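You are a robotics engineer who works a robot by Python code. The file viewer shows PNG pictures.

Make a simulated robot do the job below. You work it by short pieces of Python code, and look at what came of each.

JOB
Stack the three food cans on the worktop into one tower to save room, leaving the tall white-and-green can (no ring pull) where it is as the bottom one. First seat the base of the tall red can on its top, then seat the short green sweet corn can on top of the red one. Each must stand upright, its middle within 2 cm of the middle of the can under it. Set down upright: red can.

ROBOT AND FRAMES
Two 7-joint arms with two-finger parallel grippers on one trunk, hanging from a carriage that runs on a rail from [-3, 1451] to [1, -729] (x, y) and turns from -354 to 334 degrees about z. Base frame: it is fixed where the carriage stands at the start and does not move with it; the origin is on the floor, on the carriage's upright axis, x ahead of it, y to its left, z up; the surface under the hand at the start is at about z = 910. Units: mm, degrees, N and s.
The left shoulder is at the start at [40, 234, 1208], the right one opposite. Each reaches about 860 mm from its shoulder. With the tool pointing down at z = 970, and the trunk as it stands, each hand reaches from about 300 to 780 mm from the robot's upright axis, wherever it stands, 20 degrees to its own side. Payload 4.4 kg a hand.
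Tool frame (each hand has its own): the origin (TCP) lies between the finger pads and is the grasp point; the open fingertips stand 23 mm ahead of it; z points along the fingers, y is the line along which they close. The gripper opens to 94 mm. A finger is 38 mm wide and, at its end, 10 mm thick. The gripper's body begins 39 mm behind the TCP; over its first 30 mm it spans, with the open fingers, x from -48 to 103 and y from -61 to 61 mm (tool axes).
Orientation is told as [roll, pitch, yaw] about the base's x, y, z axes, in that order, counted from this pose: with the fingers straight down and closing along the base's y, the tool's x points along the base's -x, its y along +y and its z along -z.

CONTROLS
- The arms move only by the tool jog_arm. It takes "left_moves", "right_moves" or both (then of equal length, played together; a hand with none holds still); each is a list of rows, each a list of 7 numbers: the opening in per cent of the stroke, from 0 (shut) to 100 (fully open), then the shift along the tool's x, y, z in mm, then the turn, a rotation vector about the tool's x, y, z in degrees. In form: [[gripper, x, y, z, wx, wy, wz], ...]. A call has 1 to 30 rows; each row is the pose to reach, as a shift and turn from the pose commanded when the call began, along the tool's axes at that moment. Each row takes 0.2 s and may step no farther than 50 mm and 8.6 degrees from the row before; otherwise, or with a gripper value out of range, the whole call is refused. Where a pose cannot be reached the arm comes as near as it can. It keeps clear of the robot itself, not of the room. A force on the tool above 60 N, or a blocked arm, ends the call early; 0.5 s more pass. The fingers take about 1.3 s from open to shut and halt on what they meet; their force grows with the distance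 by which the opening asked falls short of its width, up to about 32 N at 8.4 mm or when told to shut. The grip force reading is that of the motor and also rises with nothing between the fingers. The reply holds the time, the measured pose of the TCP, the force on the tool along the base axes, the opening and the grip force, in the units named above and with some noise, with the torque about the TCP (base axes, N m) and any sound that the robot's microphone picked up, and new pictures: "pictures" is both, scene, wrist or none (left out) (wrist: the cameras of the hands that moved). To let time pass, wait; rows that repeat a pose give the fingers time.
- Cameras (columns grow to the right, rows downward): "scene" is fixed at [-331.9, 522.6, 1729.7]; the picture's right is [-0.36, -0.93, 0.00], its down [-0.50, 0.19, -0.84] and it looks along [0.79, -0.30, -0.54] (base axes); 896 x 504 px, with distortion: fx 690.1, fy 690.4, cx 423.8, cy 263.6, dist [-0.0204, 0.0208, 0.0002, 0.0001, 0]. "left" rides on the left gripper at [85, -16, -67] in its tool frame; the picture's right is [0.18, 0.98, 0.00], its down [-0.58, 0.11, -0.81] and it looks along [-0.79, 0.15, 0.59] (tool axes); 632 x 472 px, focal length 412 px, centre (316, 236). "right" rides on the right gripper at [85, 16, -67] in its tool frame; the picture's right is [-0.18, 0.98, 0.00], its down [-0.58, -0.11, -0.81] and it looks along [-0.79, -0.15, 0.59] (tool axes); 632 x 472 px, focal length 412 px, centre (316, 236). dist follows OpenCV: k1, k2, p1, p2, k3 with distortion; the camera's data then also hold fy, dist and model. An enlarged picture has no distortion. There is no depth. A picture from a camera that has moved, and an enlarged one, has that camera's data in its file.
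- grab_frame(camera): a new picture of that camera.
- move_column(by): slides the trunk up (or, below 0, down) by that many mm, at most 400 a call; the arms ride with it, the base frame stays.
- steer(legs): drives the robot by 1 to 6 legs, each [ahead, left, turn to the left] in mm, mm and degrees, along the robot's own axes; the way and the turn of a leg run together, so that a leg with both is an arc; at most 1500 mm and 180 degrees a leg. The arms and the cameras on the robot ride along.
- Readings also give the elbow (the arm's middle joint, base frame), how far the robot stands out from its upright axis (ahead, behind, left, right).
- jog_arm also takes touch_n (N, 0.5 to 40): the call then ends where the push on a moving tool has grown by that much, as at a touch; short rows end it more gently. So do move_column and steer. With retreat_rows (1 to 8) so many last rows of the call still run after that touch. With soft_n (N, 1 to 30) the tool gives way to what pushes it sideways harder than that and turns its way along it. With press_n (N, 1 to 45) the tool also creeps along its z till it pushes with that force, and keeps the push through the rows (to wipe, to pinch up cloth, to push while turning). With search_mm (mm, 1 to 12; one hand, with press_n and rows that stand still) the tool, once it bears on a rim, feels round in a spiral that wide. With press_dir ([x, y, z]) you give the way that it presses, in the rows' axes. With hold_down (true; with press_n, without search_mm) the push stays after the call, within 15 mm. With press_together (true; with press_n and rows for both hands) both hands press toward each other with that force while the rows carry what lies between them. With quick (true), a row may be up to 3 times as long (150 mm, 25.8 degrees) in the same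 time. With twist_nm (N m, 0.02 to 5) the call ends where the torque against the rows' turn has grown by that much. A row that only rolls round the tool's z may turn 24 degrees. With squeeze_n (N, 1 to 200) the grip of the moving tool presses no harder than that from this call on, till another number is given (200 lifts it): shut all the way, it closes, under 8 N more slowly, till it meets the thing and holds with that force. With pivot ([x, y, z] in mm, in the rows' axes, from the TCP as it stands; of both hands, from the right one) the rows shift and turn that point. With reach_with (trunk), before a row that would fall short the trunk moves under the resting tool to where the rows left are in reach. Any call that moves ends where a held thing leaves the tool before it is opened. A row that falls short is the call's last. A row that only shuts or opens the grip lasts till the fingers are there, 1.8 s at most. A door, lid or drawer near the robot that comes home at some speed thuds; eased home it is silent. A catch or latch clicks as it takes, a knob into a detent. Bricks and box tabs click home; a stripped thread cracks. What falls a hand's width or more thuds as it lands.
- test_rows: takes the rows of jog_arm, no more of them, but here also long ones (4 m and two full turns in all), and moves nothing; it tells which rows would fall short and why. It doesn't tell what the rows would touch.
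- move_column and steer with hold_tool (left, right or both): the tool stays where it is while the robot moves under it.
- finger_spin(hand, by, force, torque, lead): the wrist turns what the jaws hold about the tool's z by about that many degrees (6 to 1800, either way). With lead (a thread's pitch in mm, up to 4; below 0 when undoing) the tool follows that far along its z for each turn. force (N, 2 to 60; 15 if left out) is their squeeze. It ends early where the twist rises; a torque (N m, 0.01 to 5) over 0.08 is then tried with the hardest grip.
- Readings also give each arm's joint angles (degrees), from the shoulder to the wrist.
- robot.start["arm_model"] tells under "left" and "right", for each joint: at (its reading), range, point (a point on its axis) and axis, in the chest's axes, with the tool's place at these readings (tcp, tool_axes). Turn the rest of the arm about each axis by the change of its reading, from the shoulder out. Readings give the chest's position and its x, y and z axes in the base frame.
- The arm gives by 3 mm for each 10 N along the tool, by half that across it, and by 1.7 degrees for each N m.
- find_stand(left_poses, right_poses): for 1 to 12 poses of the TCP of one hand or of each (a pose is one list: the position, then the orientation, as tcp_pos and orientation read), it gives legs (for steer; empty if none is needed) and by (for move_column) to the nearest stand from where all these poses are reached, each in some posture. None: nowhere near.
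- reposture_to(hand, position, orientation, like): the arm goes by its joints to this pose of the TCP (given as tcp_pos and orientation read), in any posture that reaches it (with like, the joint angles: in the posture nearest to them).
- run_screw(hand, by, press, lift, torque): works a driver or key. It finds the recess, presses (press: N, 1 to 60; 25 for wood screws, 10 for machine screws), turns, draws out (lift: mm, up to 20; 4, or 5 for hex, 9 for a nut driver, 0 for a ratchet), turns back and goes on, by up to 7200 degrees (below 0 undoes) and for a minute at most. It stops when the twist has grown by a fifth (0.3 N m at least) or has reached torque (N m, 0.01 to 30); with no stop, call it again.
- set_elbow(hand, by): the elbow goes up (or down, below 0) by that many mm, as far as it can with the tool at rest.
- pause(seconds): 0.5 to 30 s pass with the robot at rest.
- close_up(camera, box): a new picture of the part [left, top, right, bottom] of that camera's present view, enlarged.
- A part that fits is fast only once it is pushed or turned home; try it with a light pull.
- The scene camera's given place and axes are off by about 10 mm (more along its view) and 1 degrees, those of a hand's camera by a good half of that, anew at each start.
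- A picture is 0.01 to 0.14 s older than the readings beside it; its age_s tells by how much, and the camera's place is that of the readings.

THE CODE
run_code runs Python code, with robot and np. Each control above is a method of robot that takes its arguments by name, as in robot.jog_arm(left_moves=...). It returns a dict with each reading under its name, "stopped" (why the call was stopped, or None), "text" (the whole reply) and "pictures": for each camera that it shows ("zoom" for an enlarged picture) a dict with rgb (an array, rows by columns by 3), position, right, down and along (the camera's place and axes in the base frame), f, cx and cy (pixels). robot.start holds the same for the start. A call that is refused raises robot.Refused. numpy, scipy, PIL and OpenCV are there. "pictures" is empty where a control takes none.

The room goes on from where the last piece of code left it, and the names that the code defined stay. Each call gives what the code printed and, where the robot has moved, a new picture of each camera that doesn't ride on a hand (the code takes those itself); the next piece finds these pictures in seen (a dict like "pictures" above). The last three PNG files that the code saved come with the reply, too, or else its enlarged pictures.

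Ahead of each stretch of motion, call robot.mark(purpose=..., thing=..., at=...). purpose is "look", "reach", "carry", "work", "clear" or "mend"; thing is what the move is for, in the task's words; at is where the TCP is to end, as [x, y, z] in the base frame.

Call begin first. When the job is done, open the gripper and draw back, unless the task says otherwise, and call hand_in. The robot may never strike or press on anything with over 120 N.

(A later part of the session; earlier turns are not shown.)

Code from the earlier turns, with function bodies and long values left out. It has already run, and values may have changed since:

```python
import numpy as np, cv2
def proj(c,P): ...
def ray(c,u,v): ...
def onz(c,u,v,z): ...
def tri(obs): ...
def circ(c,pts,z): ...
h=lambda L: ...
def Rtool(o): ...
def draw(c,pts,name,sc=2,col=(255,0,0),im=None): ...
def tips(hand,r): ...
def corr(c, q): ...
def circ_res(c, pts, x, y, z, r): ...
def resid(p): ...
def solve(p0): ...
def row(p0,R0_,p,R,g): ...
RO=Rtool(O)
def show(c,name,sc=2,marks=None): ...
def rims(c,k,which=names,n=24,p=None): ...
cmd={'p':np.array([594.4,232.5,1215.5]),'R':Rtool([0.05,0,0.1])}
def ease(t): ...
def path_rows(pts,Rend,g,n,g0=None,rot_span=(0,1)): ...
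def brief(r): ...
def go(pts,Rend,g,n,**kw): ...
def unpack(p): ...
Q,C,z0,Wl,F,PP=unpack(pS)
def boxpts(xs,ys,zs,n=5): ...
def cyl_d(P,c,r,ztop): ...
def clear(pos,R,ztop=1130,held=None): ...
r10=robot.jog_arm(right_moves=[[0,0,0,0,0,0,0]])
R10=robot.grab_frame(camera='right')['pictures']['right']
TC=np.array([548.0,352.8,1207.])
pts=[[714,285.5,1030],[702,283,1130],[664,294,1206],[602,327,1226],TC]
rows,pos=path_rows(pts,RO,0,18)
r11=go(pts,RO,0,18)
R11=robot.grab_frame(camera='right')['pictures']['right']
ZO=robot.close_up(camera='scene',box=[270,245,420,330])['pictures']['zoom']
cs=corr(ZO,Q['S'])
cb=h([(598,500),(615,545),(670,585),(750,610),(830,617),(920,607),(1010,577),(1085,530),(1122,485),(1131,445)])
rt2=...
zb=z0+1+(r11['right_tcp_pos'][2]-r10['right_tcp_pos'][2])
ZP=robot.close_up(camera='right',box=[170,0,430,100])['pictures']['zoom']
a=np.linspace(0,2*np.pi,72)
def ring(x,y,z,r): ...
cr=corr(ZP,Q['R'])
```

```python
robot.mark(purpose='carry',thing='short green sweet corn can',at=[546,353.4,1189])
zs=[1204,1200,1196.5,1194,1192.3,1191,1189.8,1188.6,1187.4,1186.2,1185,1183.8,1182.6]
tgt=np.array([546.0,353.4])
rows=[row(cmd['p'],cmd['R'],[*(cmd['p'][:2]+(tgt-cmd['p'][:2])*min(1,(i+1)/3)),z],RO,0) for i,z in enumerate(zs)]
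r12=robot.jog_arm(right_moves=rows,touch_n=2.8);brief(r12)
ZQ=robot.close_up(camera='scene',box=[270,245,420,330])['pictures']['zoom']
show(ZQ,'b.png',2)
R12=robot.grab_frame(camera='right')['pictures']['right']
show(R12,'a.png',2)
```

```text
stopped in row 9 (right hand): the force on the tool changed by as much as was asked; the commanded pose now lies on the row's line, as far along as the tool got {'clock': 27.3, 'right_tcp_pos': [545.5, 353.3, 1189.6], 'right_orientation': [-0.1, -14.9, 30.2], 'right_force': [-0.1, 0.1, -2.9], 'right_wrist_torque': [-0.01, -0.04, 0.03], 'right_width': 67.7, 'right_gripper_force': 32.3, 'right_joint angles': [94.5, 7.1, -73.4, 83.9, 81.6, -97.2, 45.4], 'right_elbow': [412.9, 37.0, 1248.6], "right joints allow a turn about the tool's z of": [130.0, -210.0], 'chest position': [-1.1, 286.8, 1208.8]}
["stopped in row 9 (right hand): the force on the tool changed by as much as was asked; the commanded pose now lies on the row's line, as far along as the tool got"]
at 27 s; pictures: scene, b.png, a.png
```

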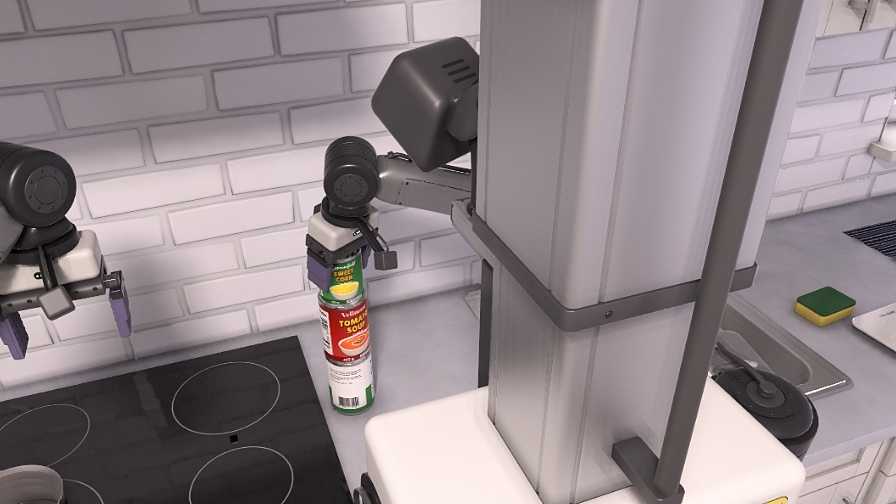

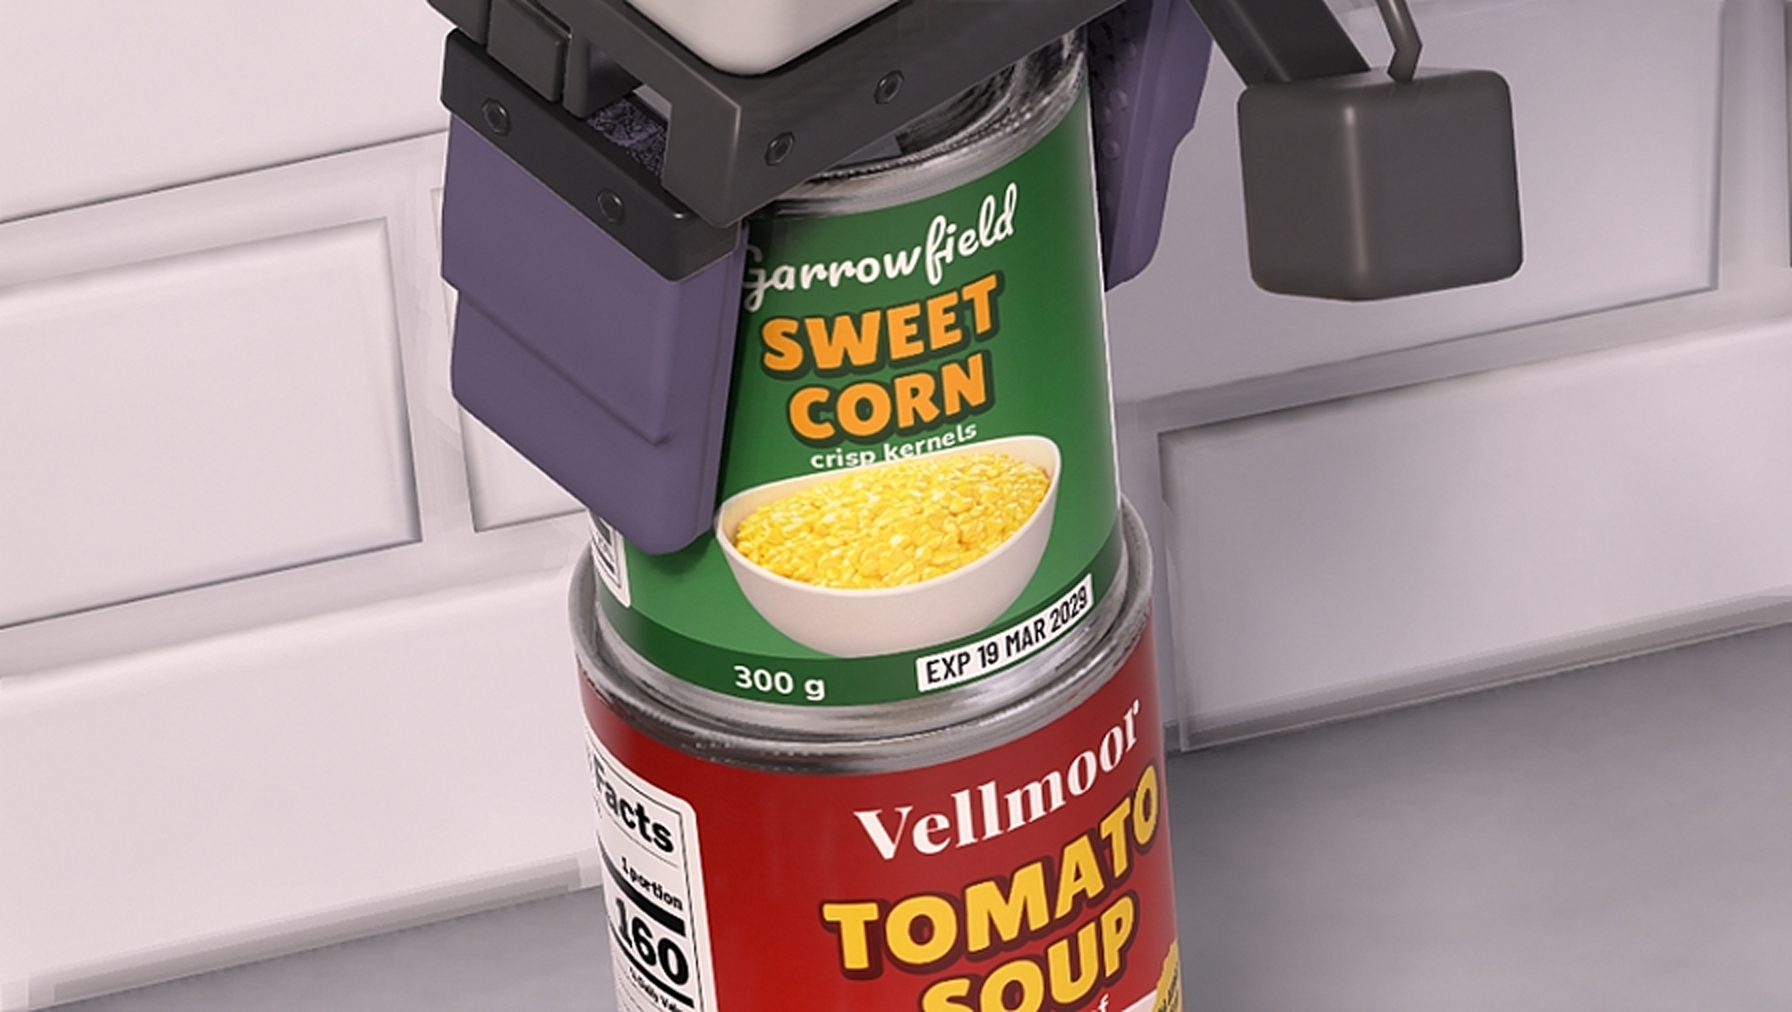

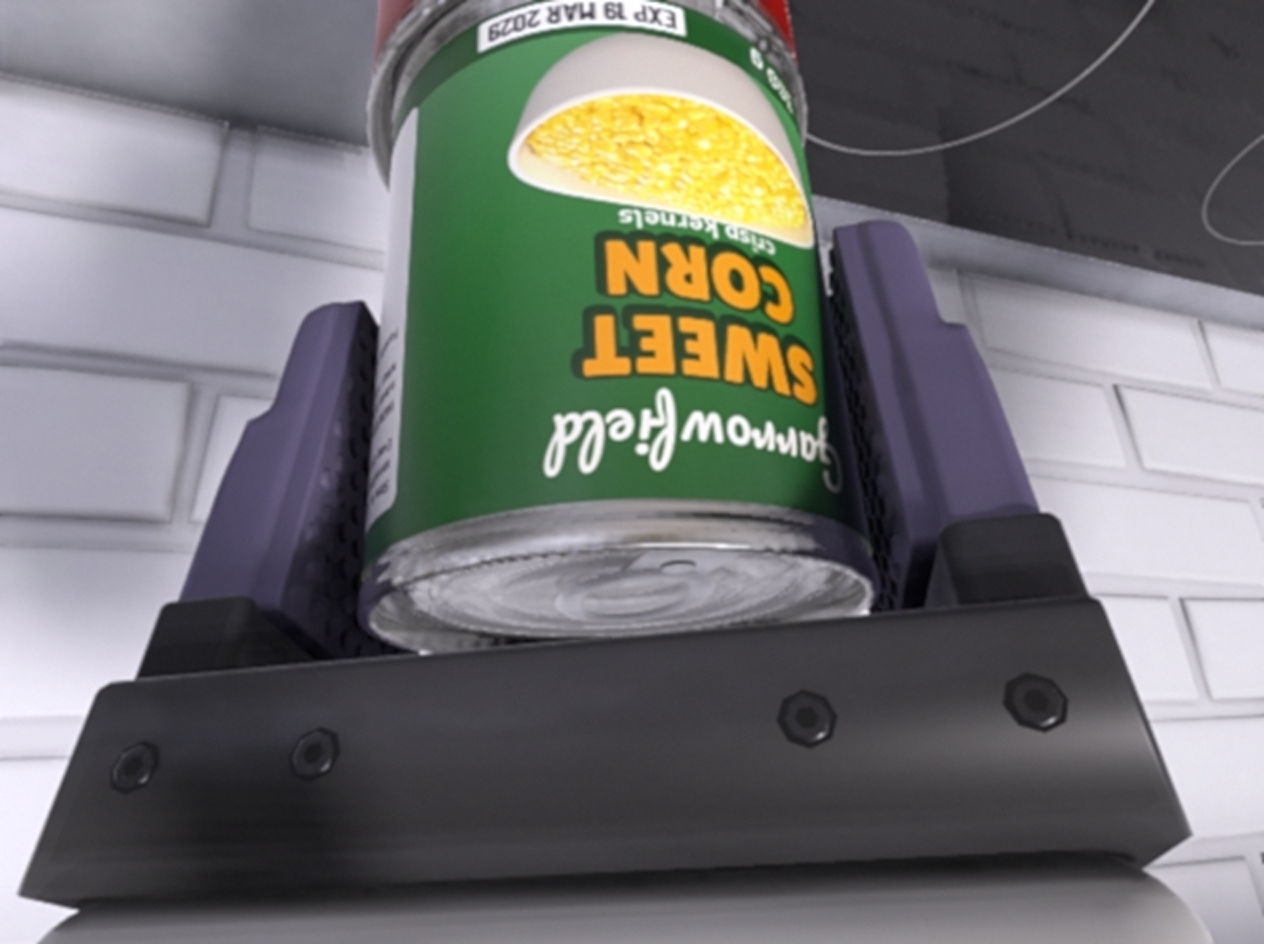

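```python
cmd['p']=np.array([546.0,353.4,1190.0])
robot.mark(purpose='clear',thing='short green sweet corn can',at=[546,353.4,1189])
p=cmd['p']+[0,0,-1.0]
r13=robot.jog_arm(right_moves=[row(cmd['p'],RO,p,RO,0),row(cmd['p'],RO,p,RO,100)]);brief(r13);cmd['p']=p
ZR=robot.close_up(camera='scene',box=[270,245,420,330])['pictures']['zoom']
show(ZR,'b.png',2)
R13=robot.grab_frame(camera='right')['pictures']['right']
show(R13,'a.png',2)
```

```text
None {'clock': 28.1, 'right_tcp_pos': [545.5, 352.7, 1188.5], 'right_orientation': [-0.1, -14.9, 30.2], 'right_force': [0.6, 0.3, 0.7], 'right_wrist_torque': [-0.01, -0.01, 0.01], 'right_width': 93.6, 'right_gripper_force': 0.0, 'right_joint angles': [94.4, 7.1, -73.5, 83.9, 81.6, -97.2, 45.4], 'right_elbow': [414.2, 37.1, 1244.5], "right joints allow a turn about the tool's z of": [130.0, -210.0], 'chest position': [-0.9, 286.8, 1208.8]}
at 28 s; pictures: scene, b.png, a.png
```

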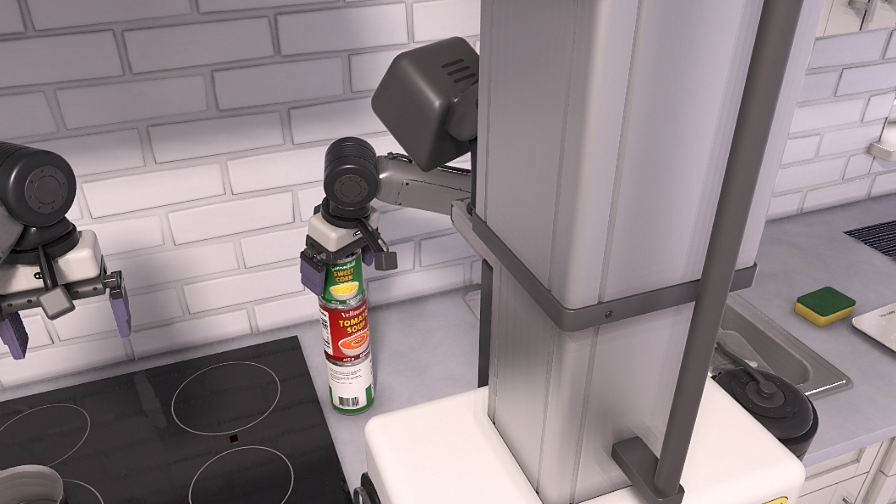

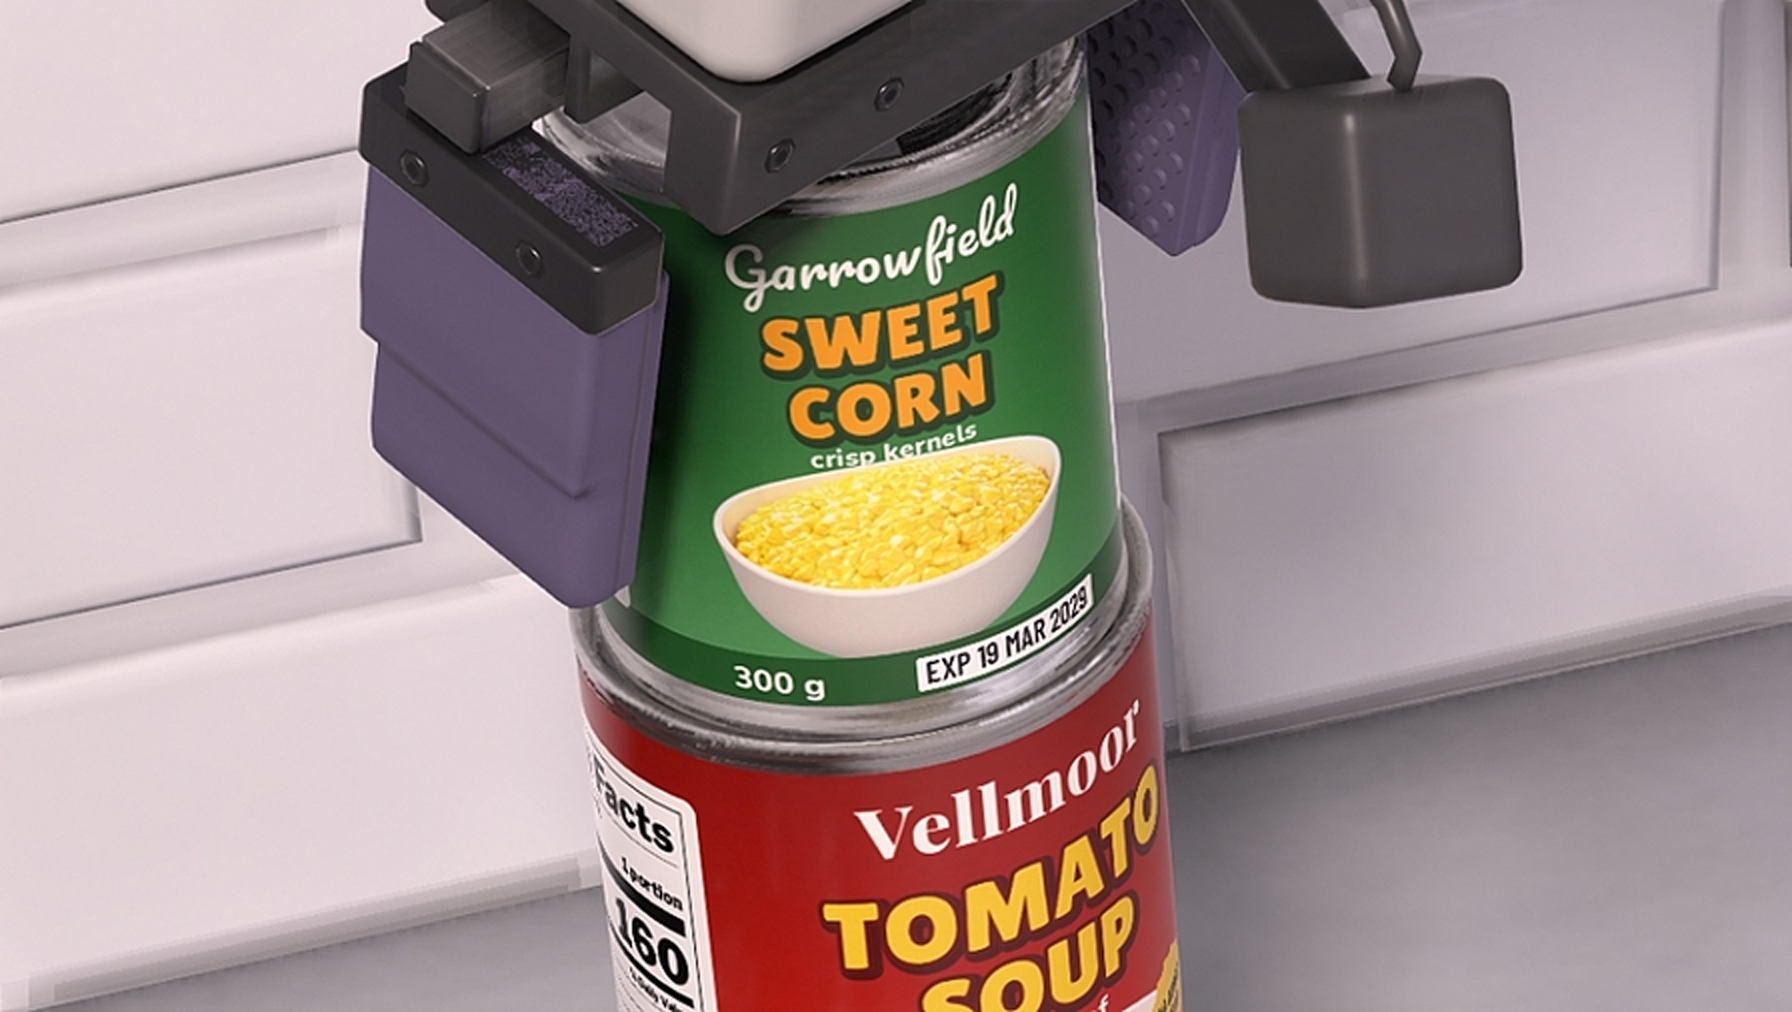

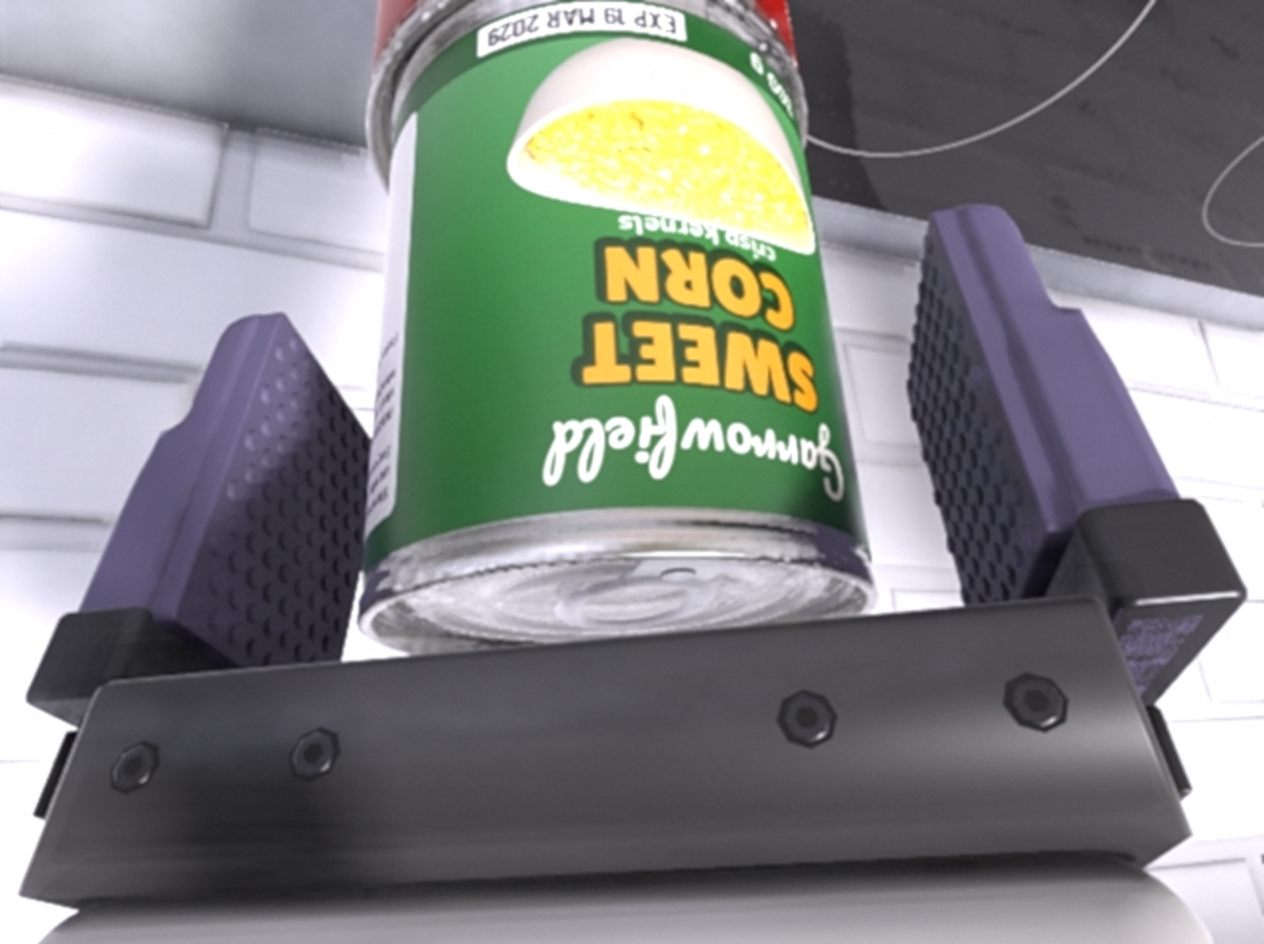

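```python
E=np.array([466,307,1272.])
pts=[[536,347.6,1228],[505,329.7,1260],E]
rows,pos=path_rows(pts,RO,100,9);clear(pos,RO,1213)
robot.mark(purpose='clear',thing='short green sweet corn can',at=E.tolist())
r14=go(pts,RO,100,9)
R14=robot.grab_frame(camera='right')['pictures']['right']
show(R14,'a.png',2)
ZT=robot.close_up(camera='scene',box=[250,220,450,425])['pictures']['zoom']
cs=corr(ZT,Q['S'])
show(ZT,'b.png',2,np.vstack([proj(cs,ring(546.5,352.9,z,r))[::3] for z,r in[(z0+1.5,37.7),(z0+110,37.7),(1130,37.7),(1213,34.3)]]))
```

```text
[ 546.  353. 1193.] fing 7 body 11 wall 187
[ 544.  352. 1205.] fing 7 body 23 wall 189
[ 539.  349. 1222.] fing 8 body 41 wall 195
[ 528.  343. 1241.] fing 11 body 61 wall 205
[ 512.  334. 1256.] fing 27 body 81 wall 221
[ 495.  324. 1265.] fing 40 body 95 wall 238
[ 480.  315. 1270.] fing 51 body 104 wall 253
[ 470.  309. 1272.] fing 59 body 109 wall 264
[ 466.  307. 1272.] fing 61 body 110 wall 267
None {'clock': 30.3, 'right_tcp_pos': [466.8, 307.3, 1271.8], 'right_orientation': [-0.1, -15.0, 30.3], 'right_force': [0.5, 1.1, -0.8], 'right_wrist_torque': [0.0, -0.05, 0.01], 'right_width': 93.6, 'right_gripper_force': 0.1, 'right_joint angles': [105.9, 15.5, -72.8, 98.6, 96.3, -100.0, 55.3], 'right_elbow': [394.9, -18.0, 1318.2], "right joints allow a turn about the tool's z of": [120.0, -220.0], 'chest position': [-0.5, 286.5, 1207.0]}
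at 30 s; pictures: scene, a.png, b.png
```

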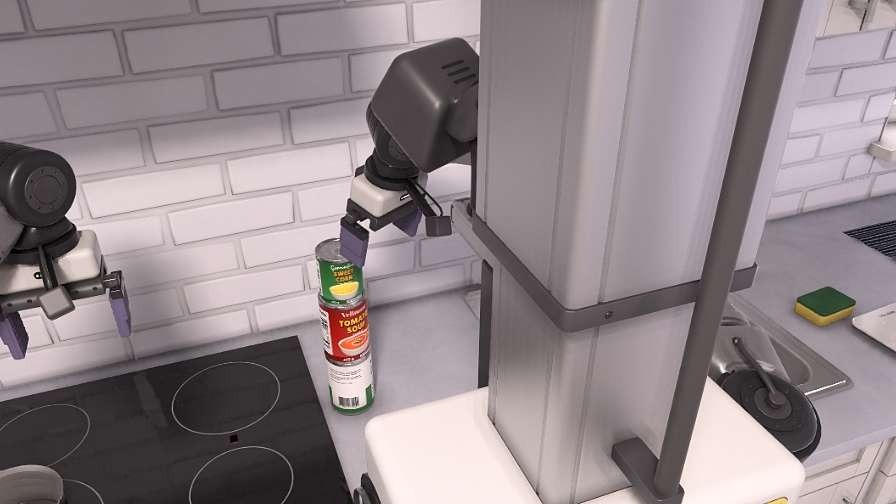

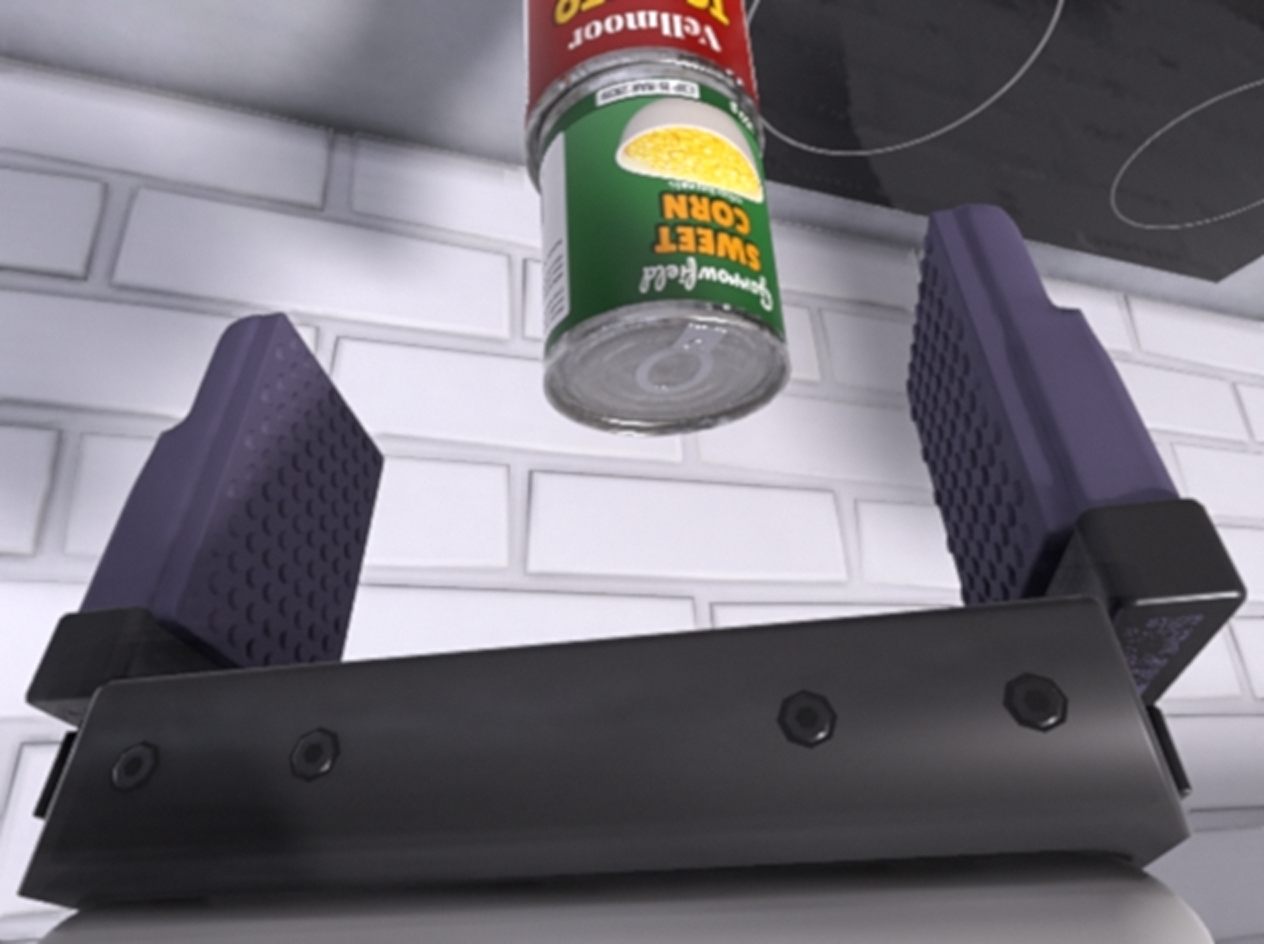

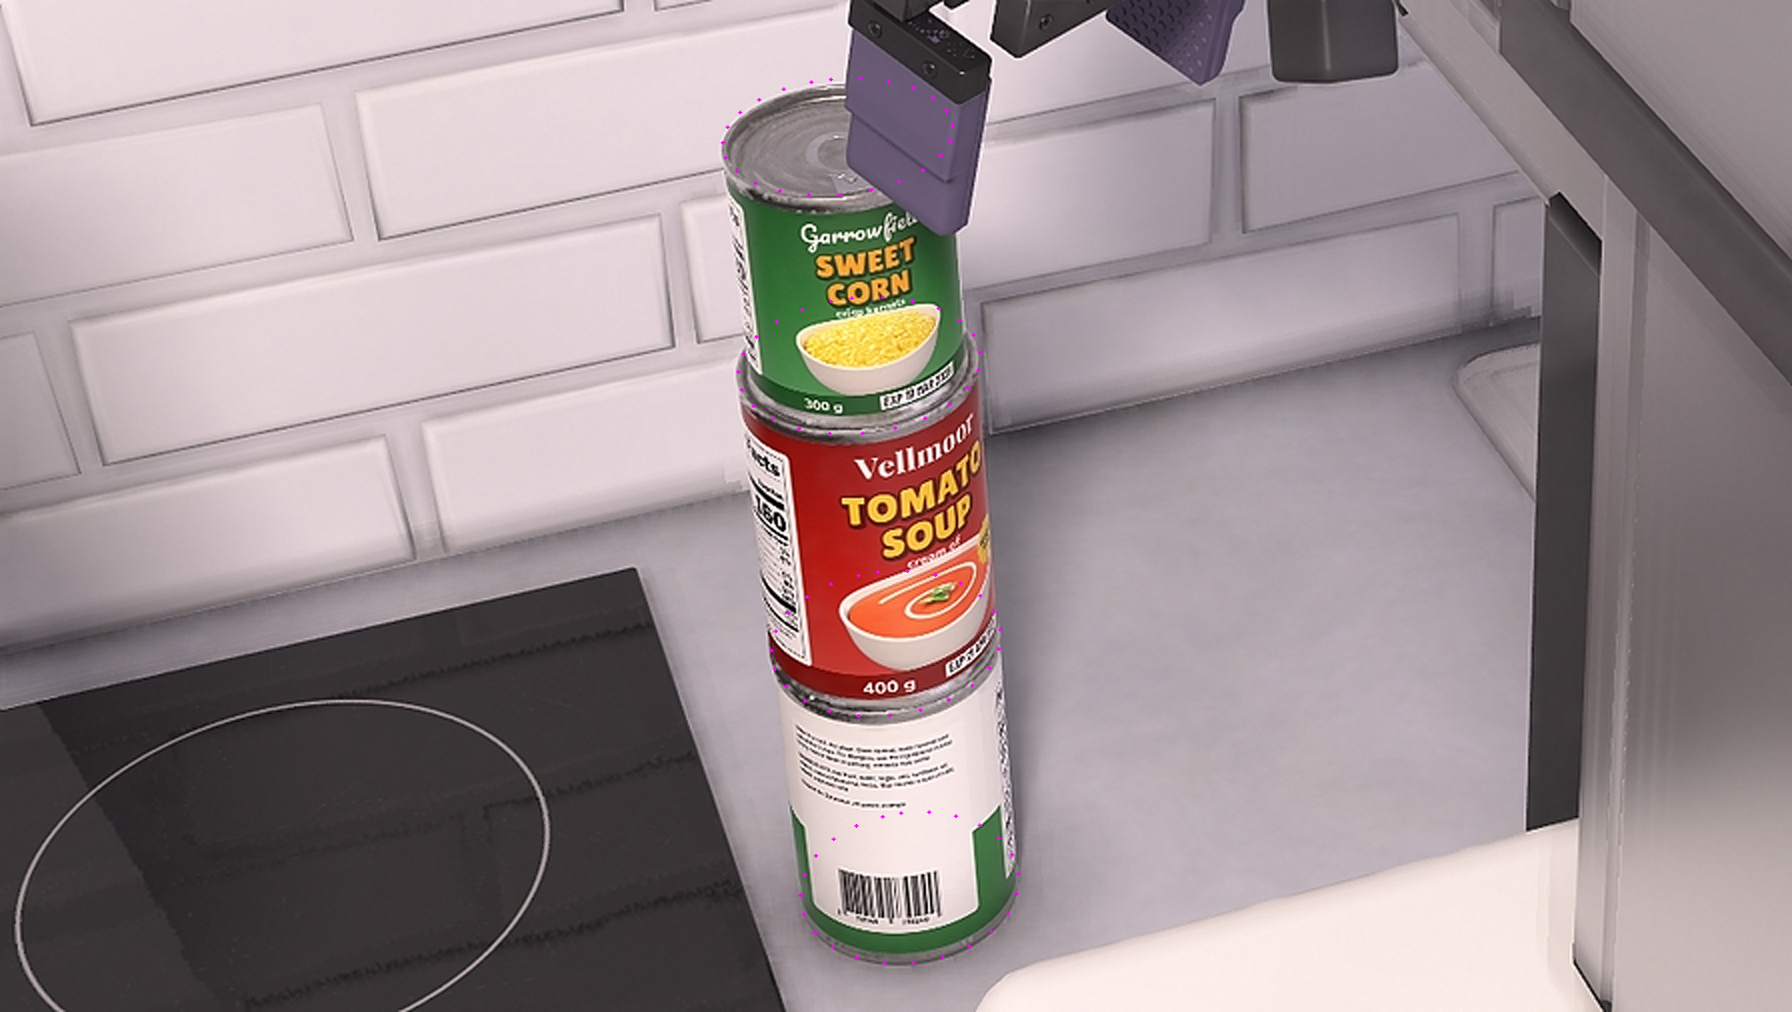

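Request:
hand_in()

```text
Handed in.
```

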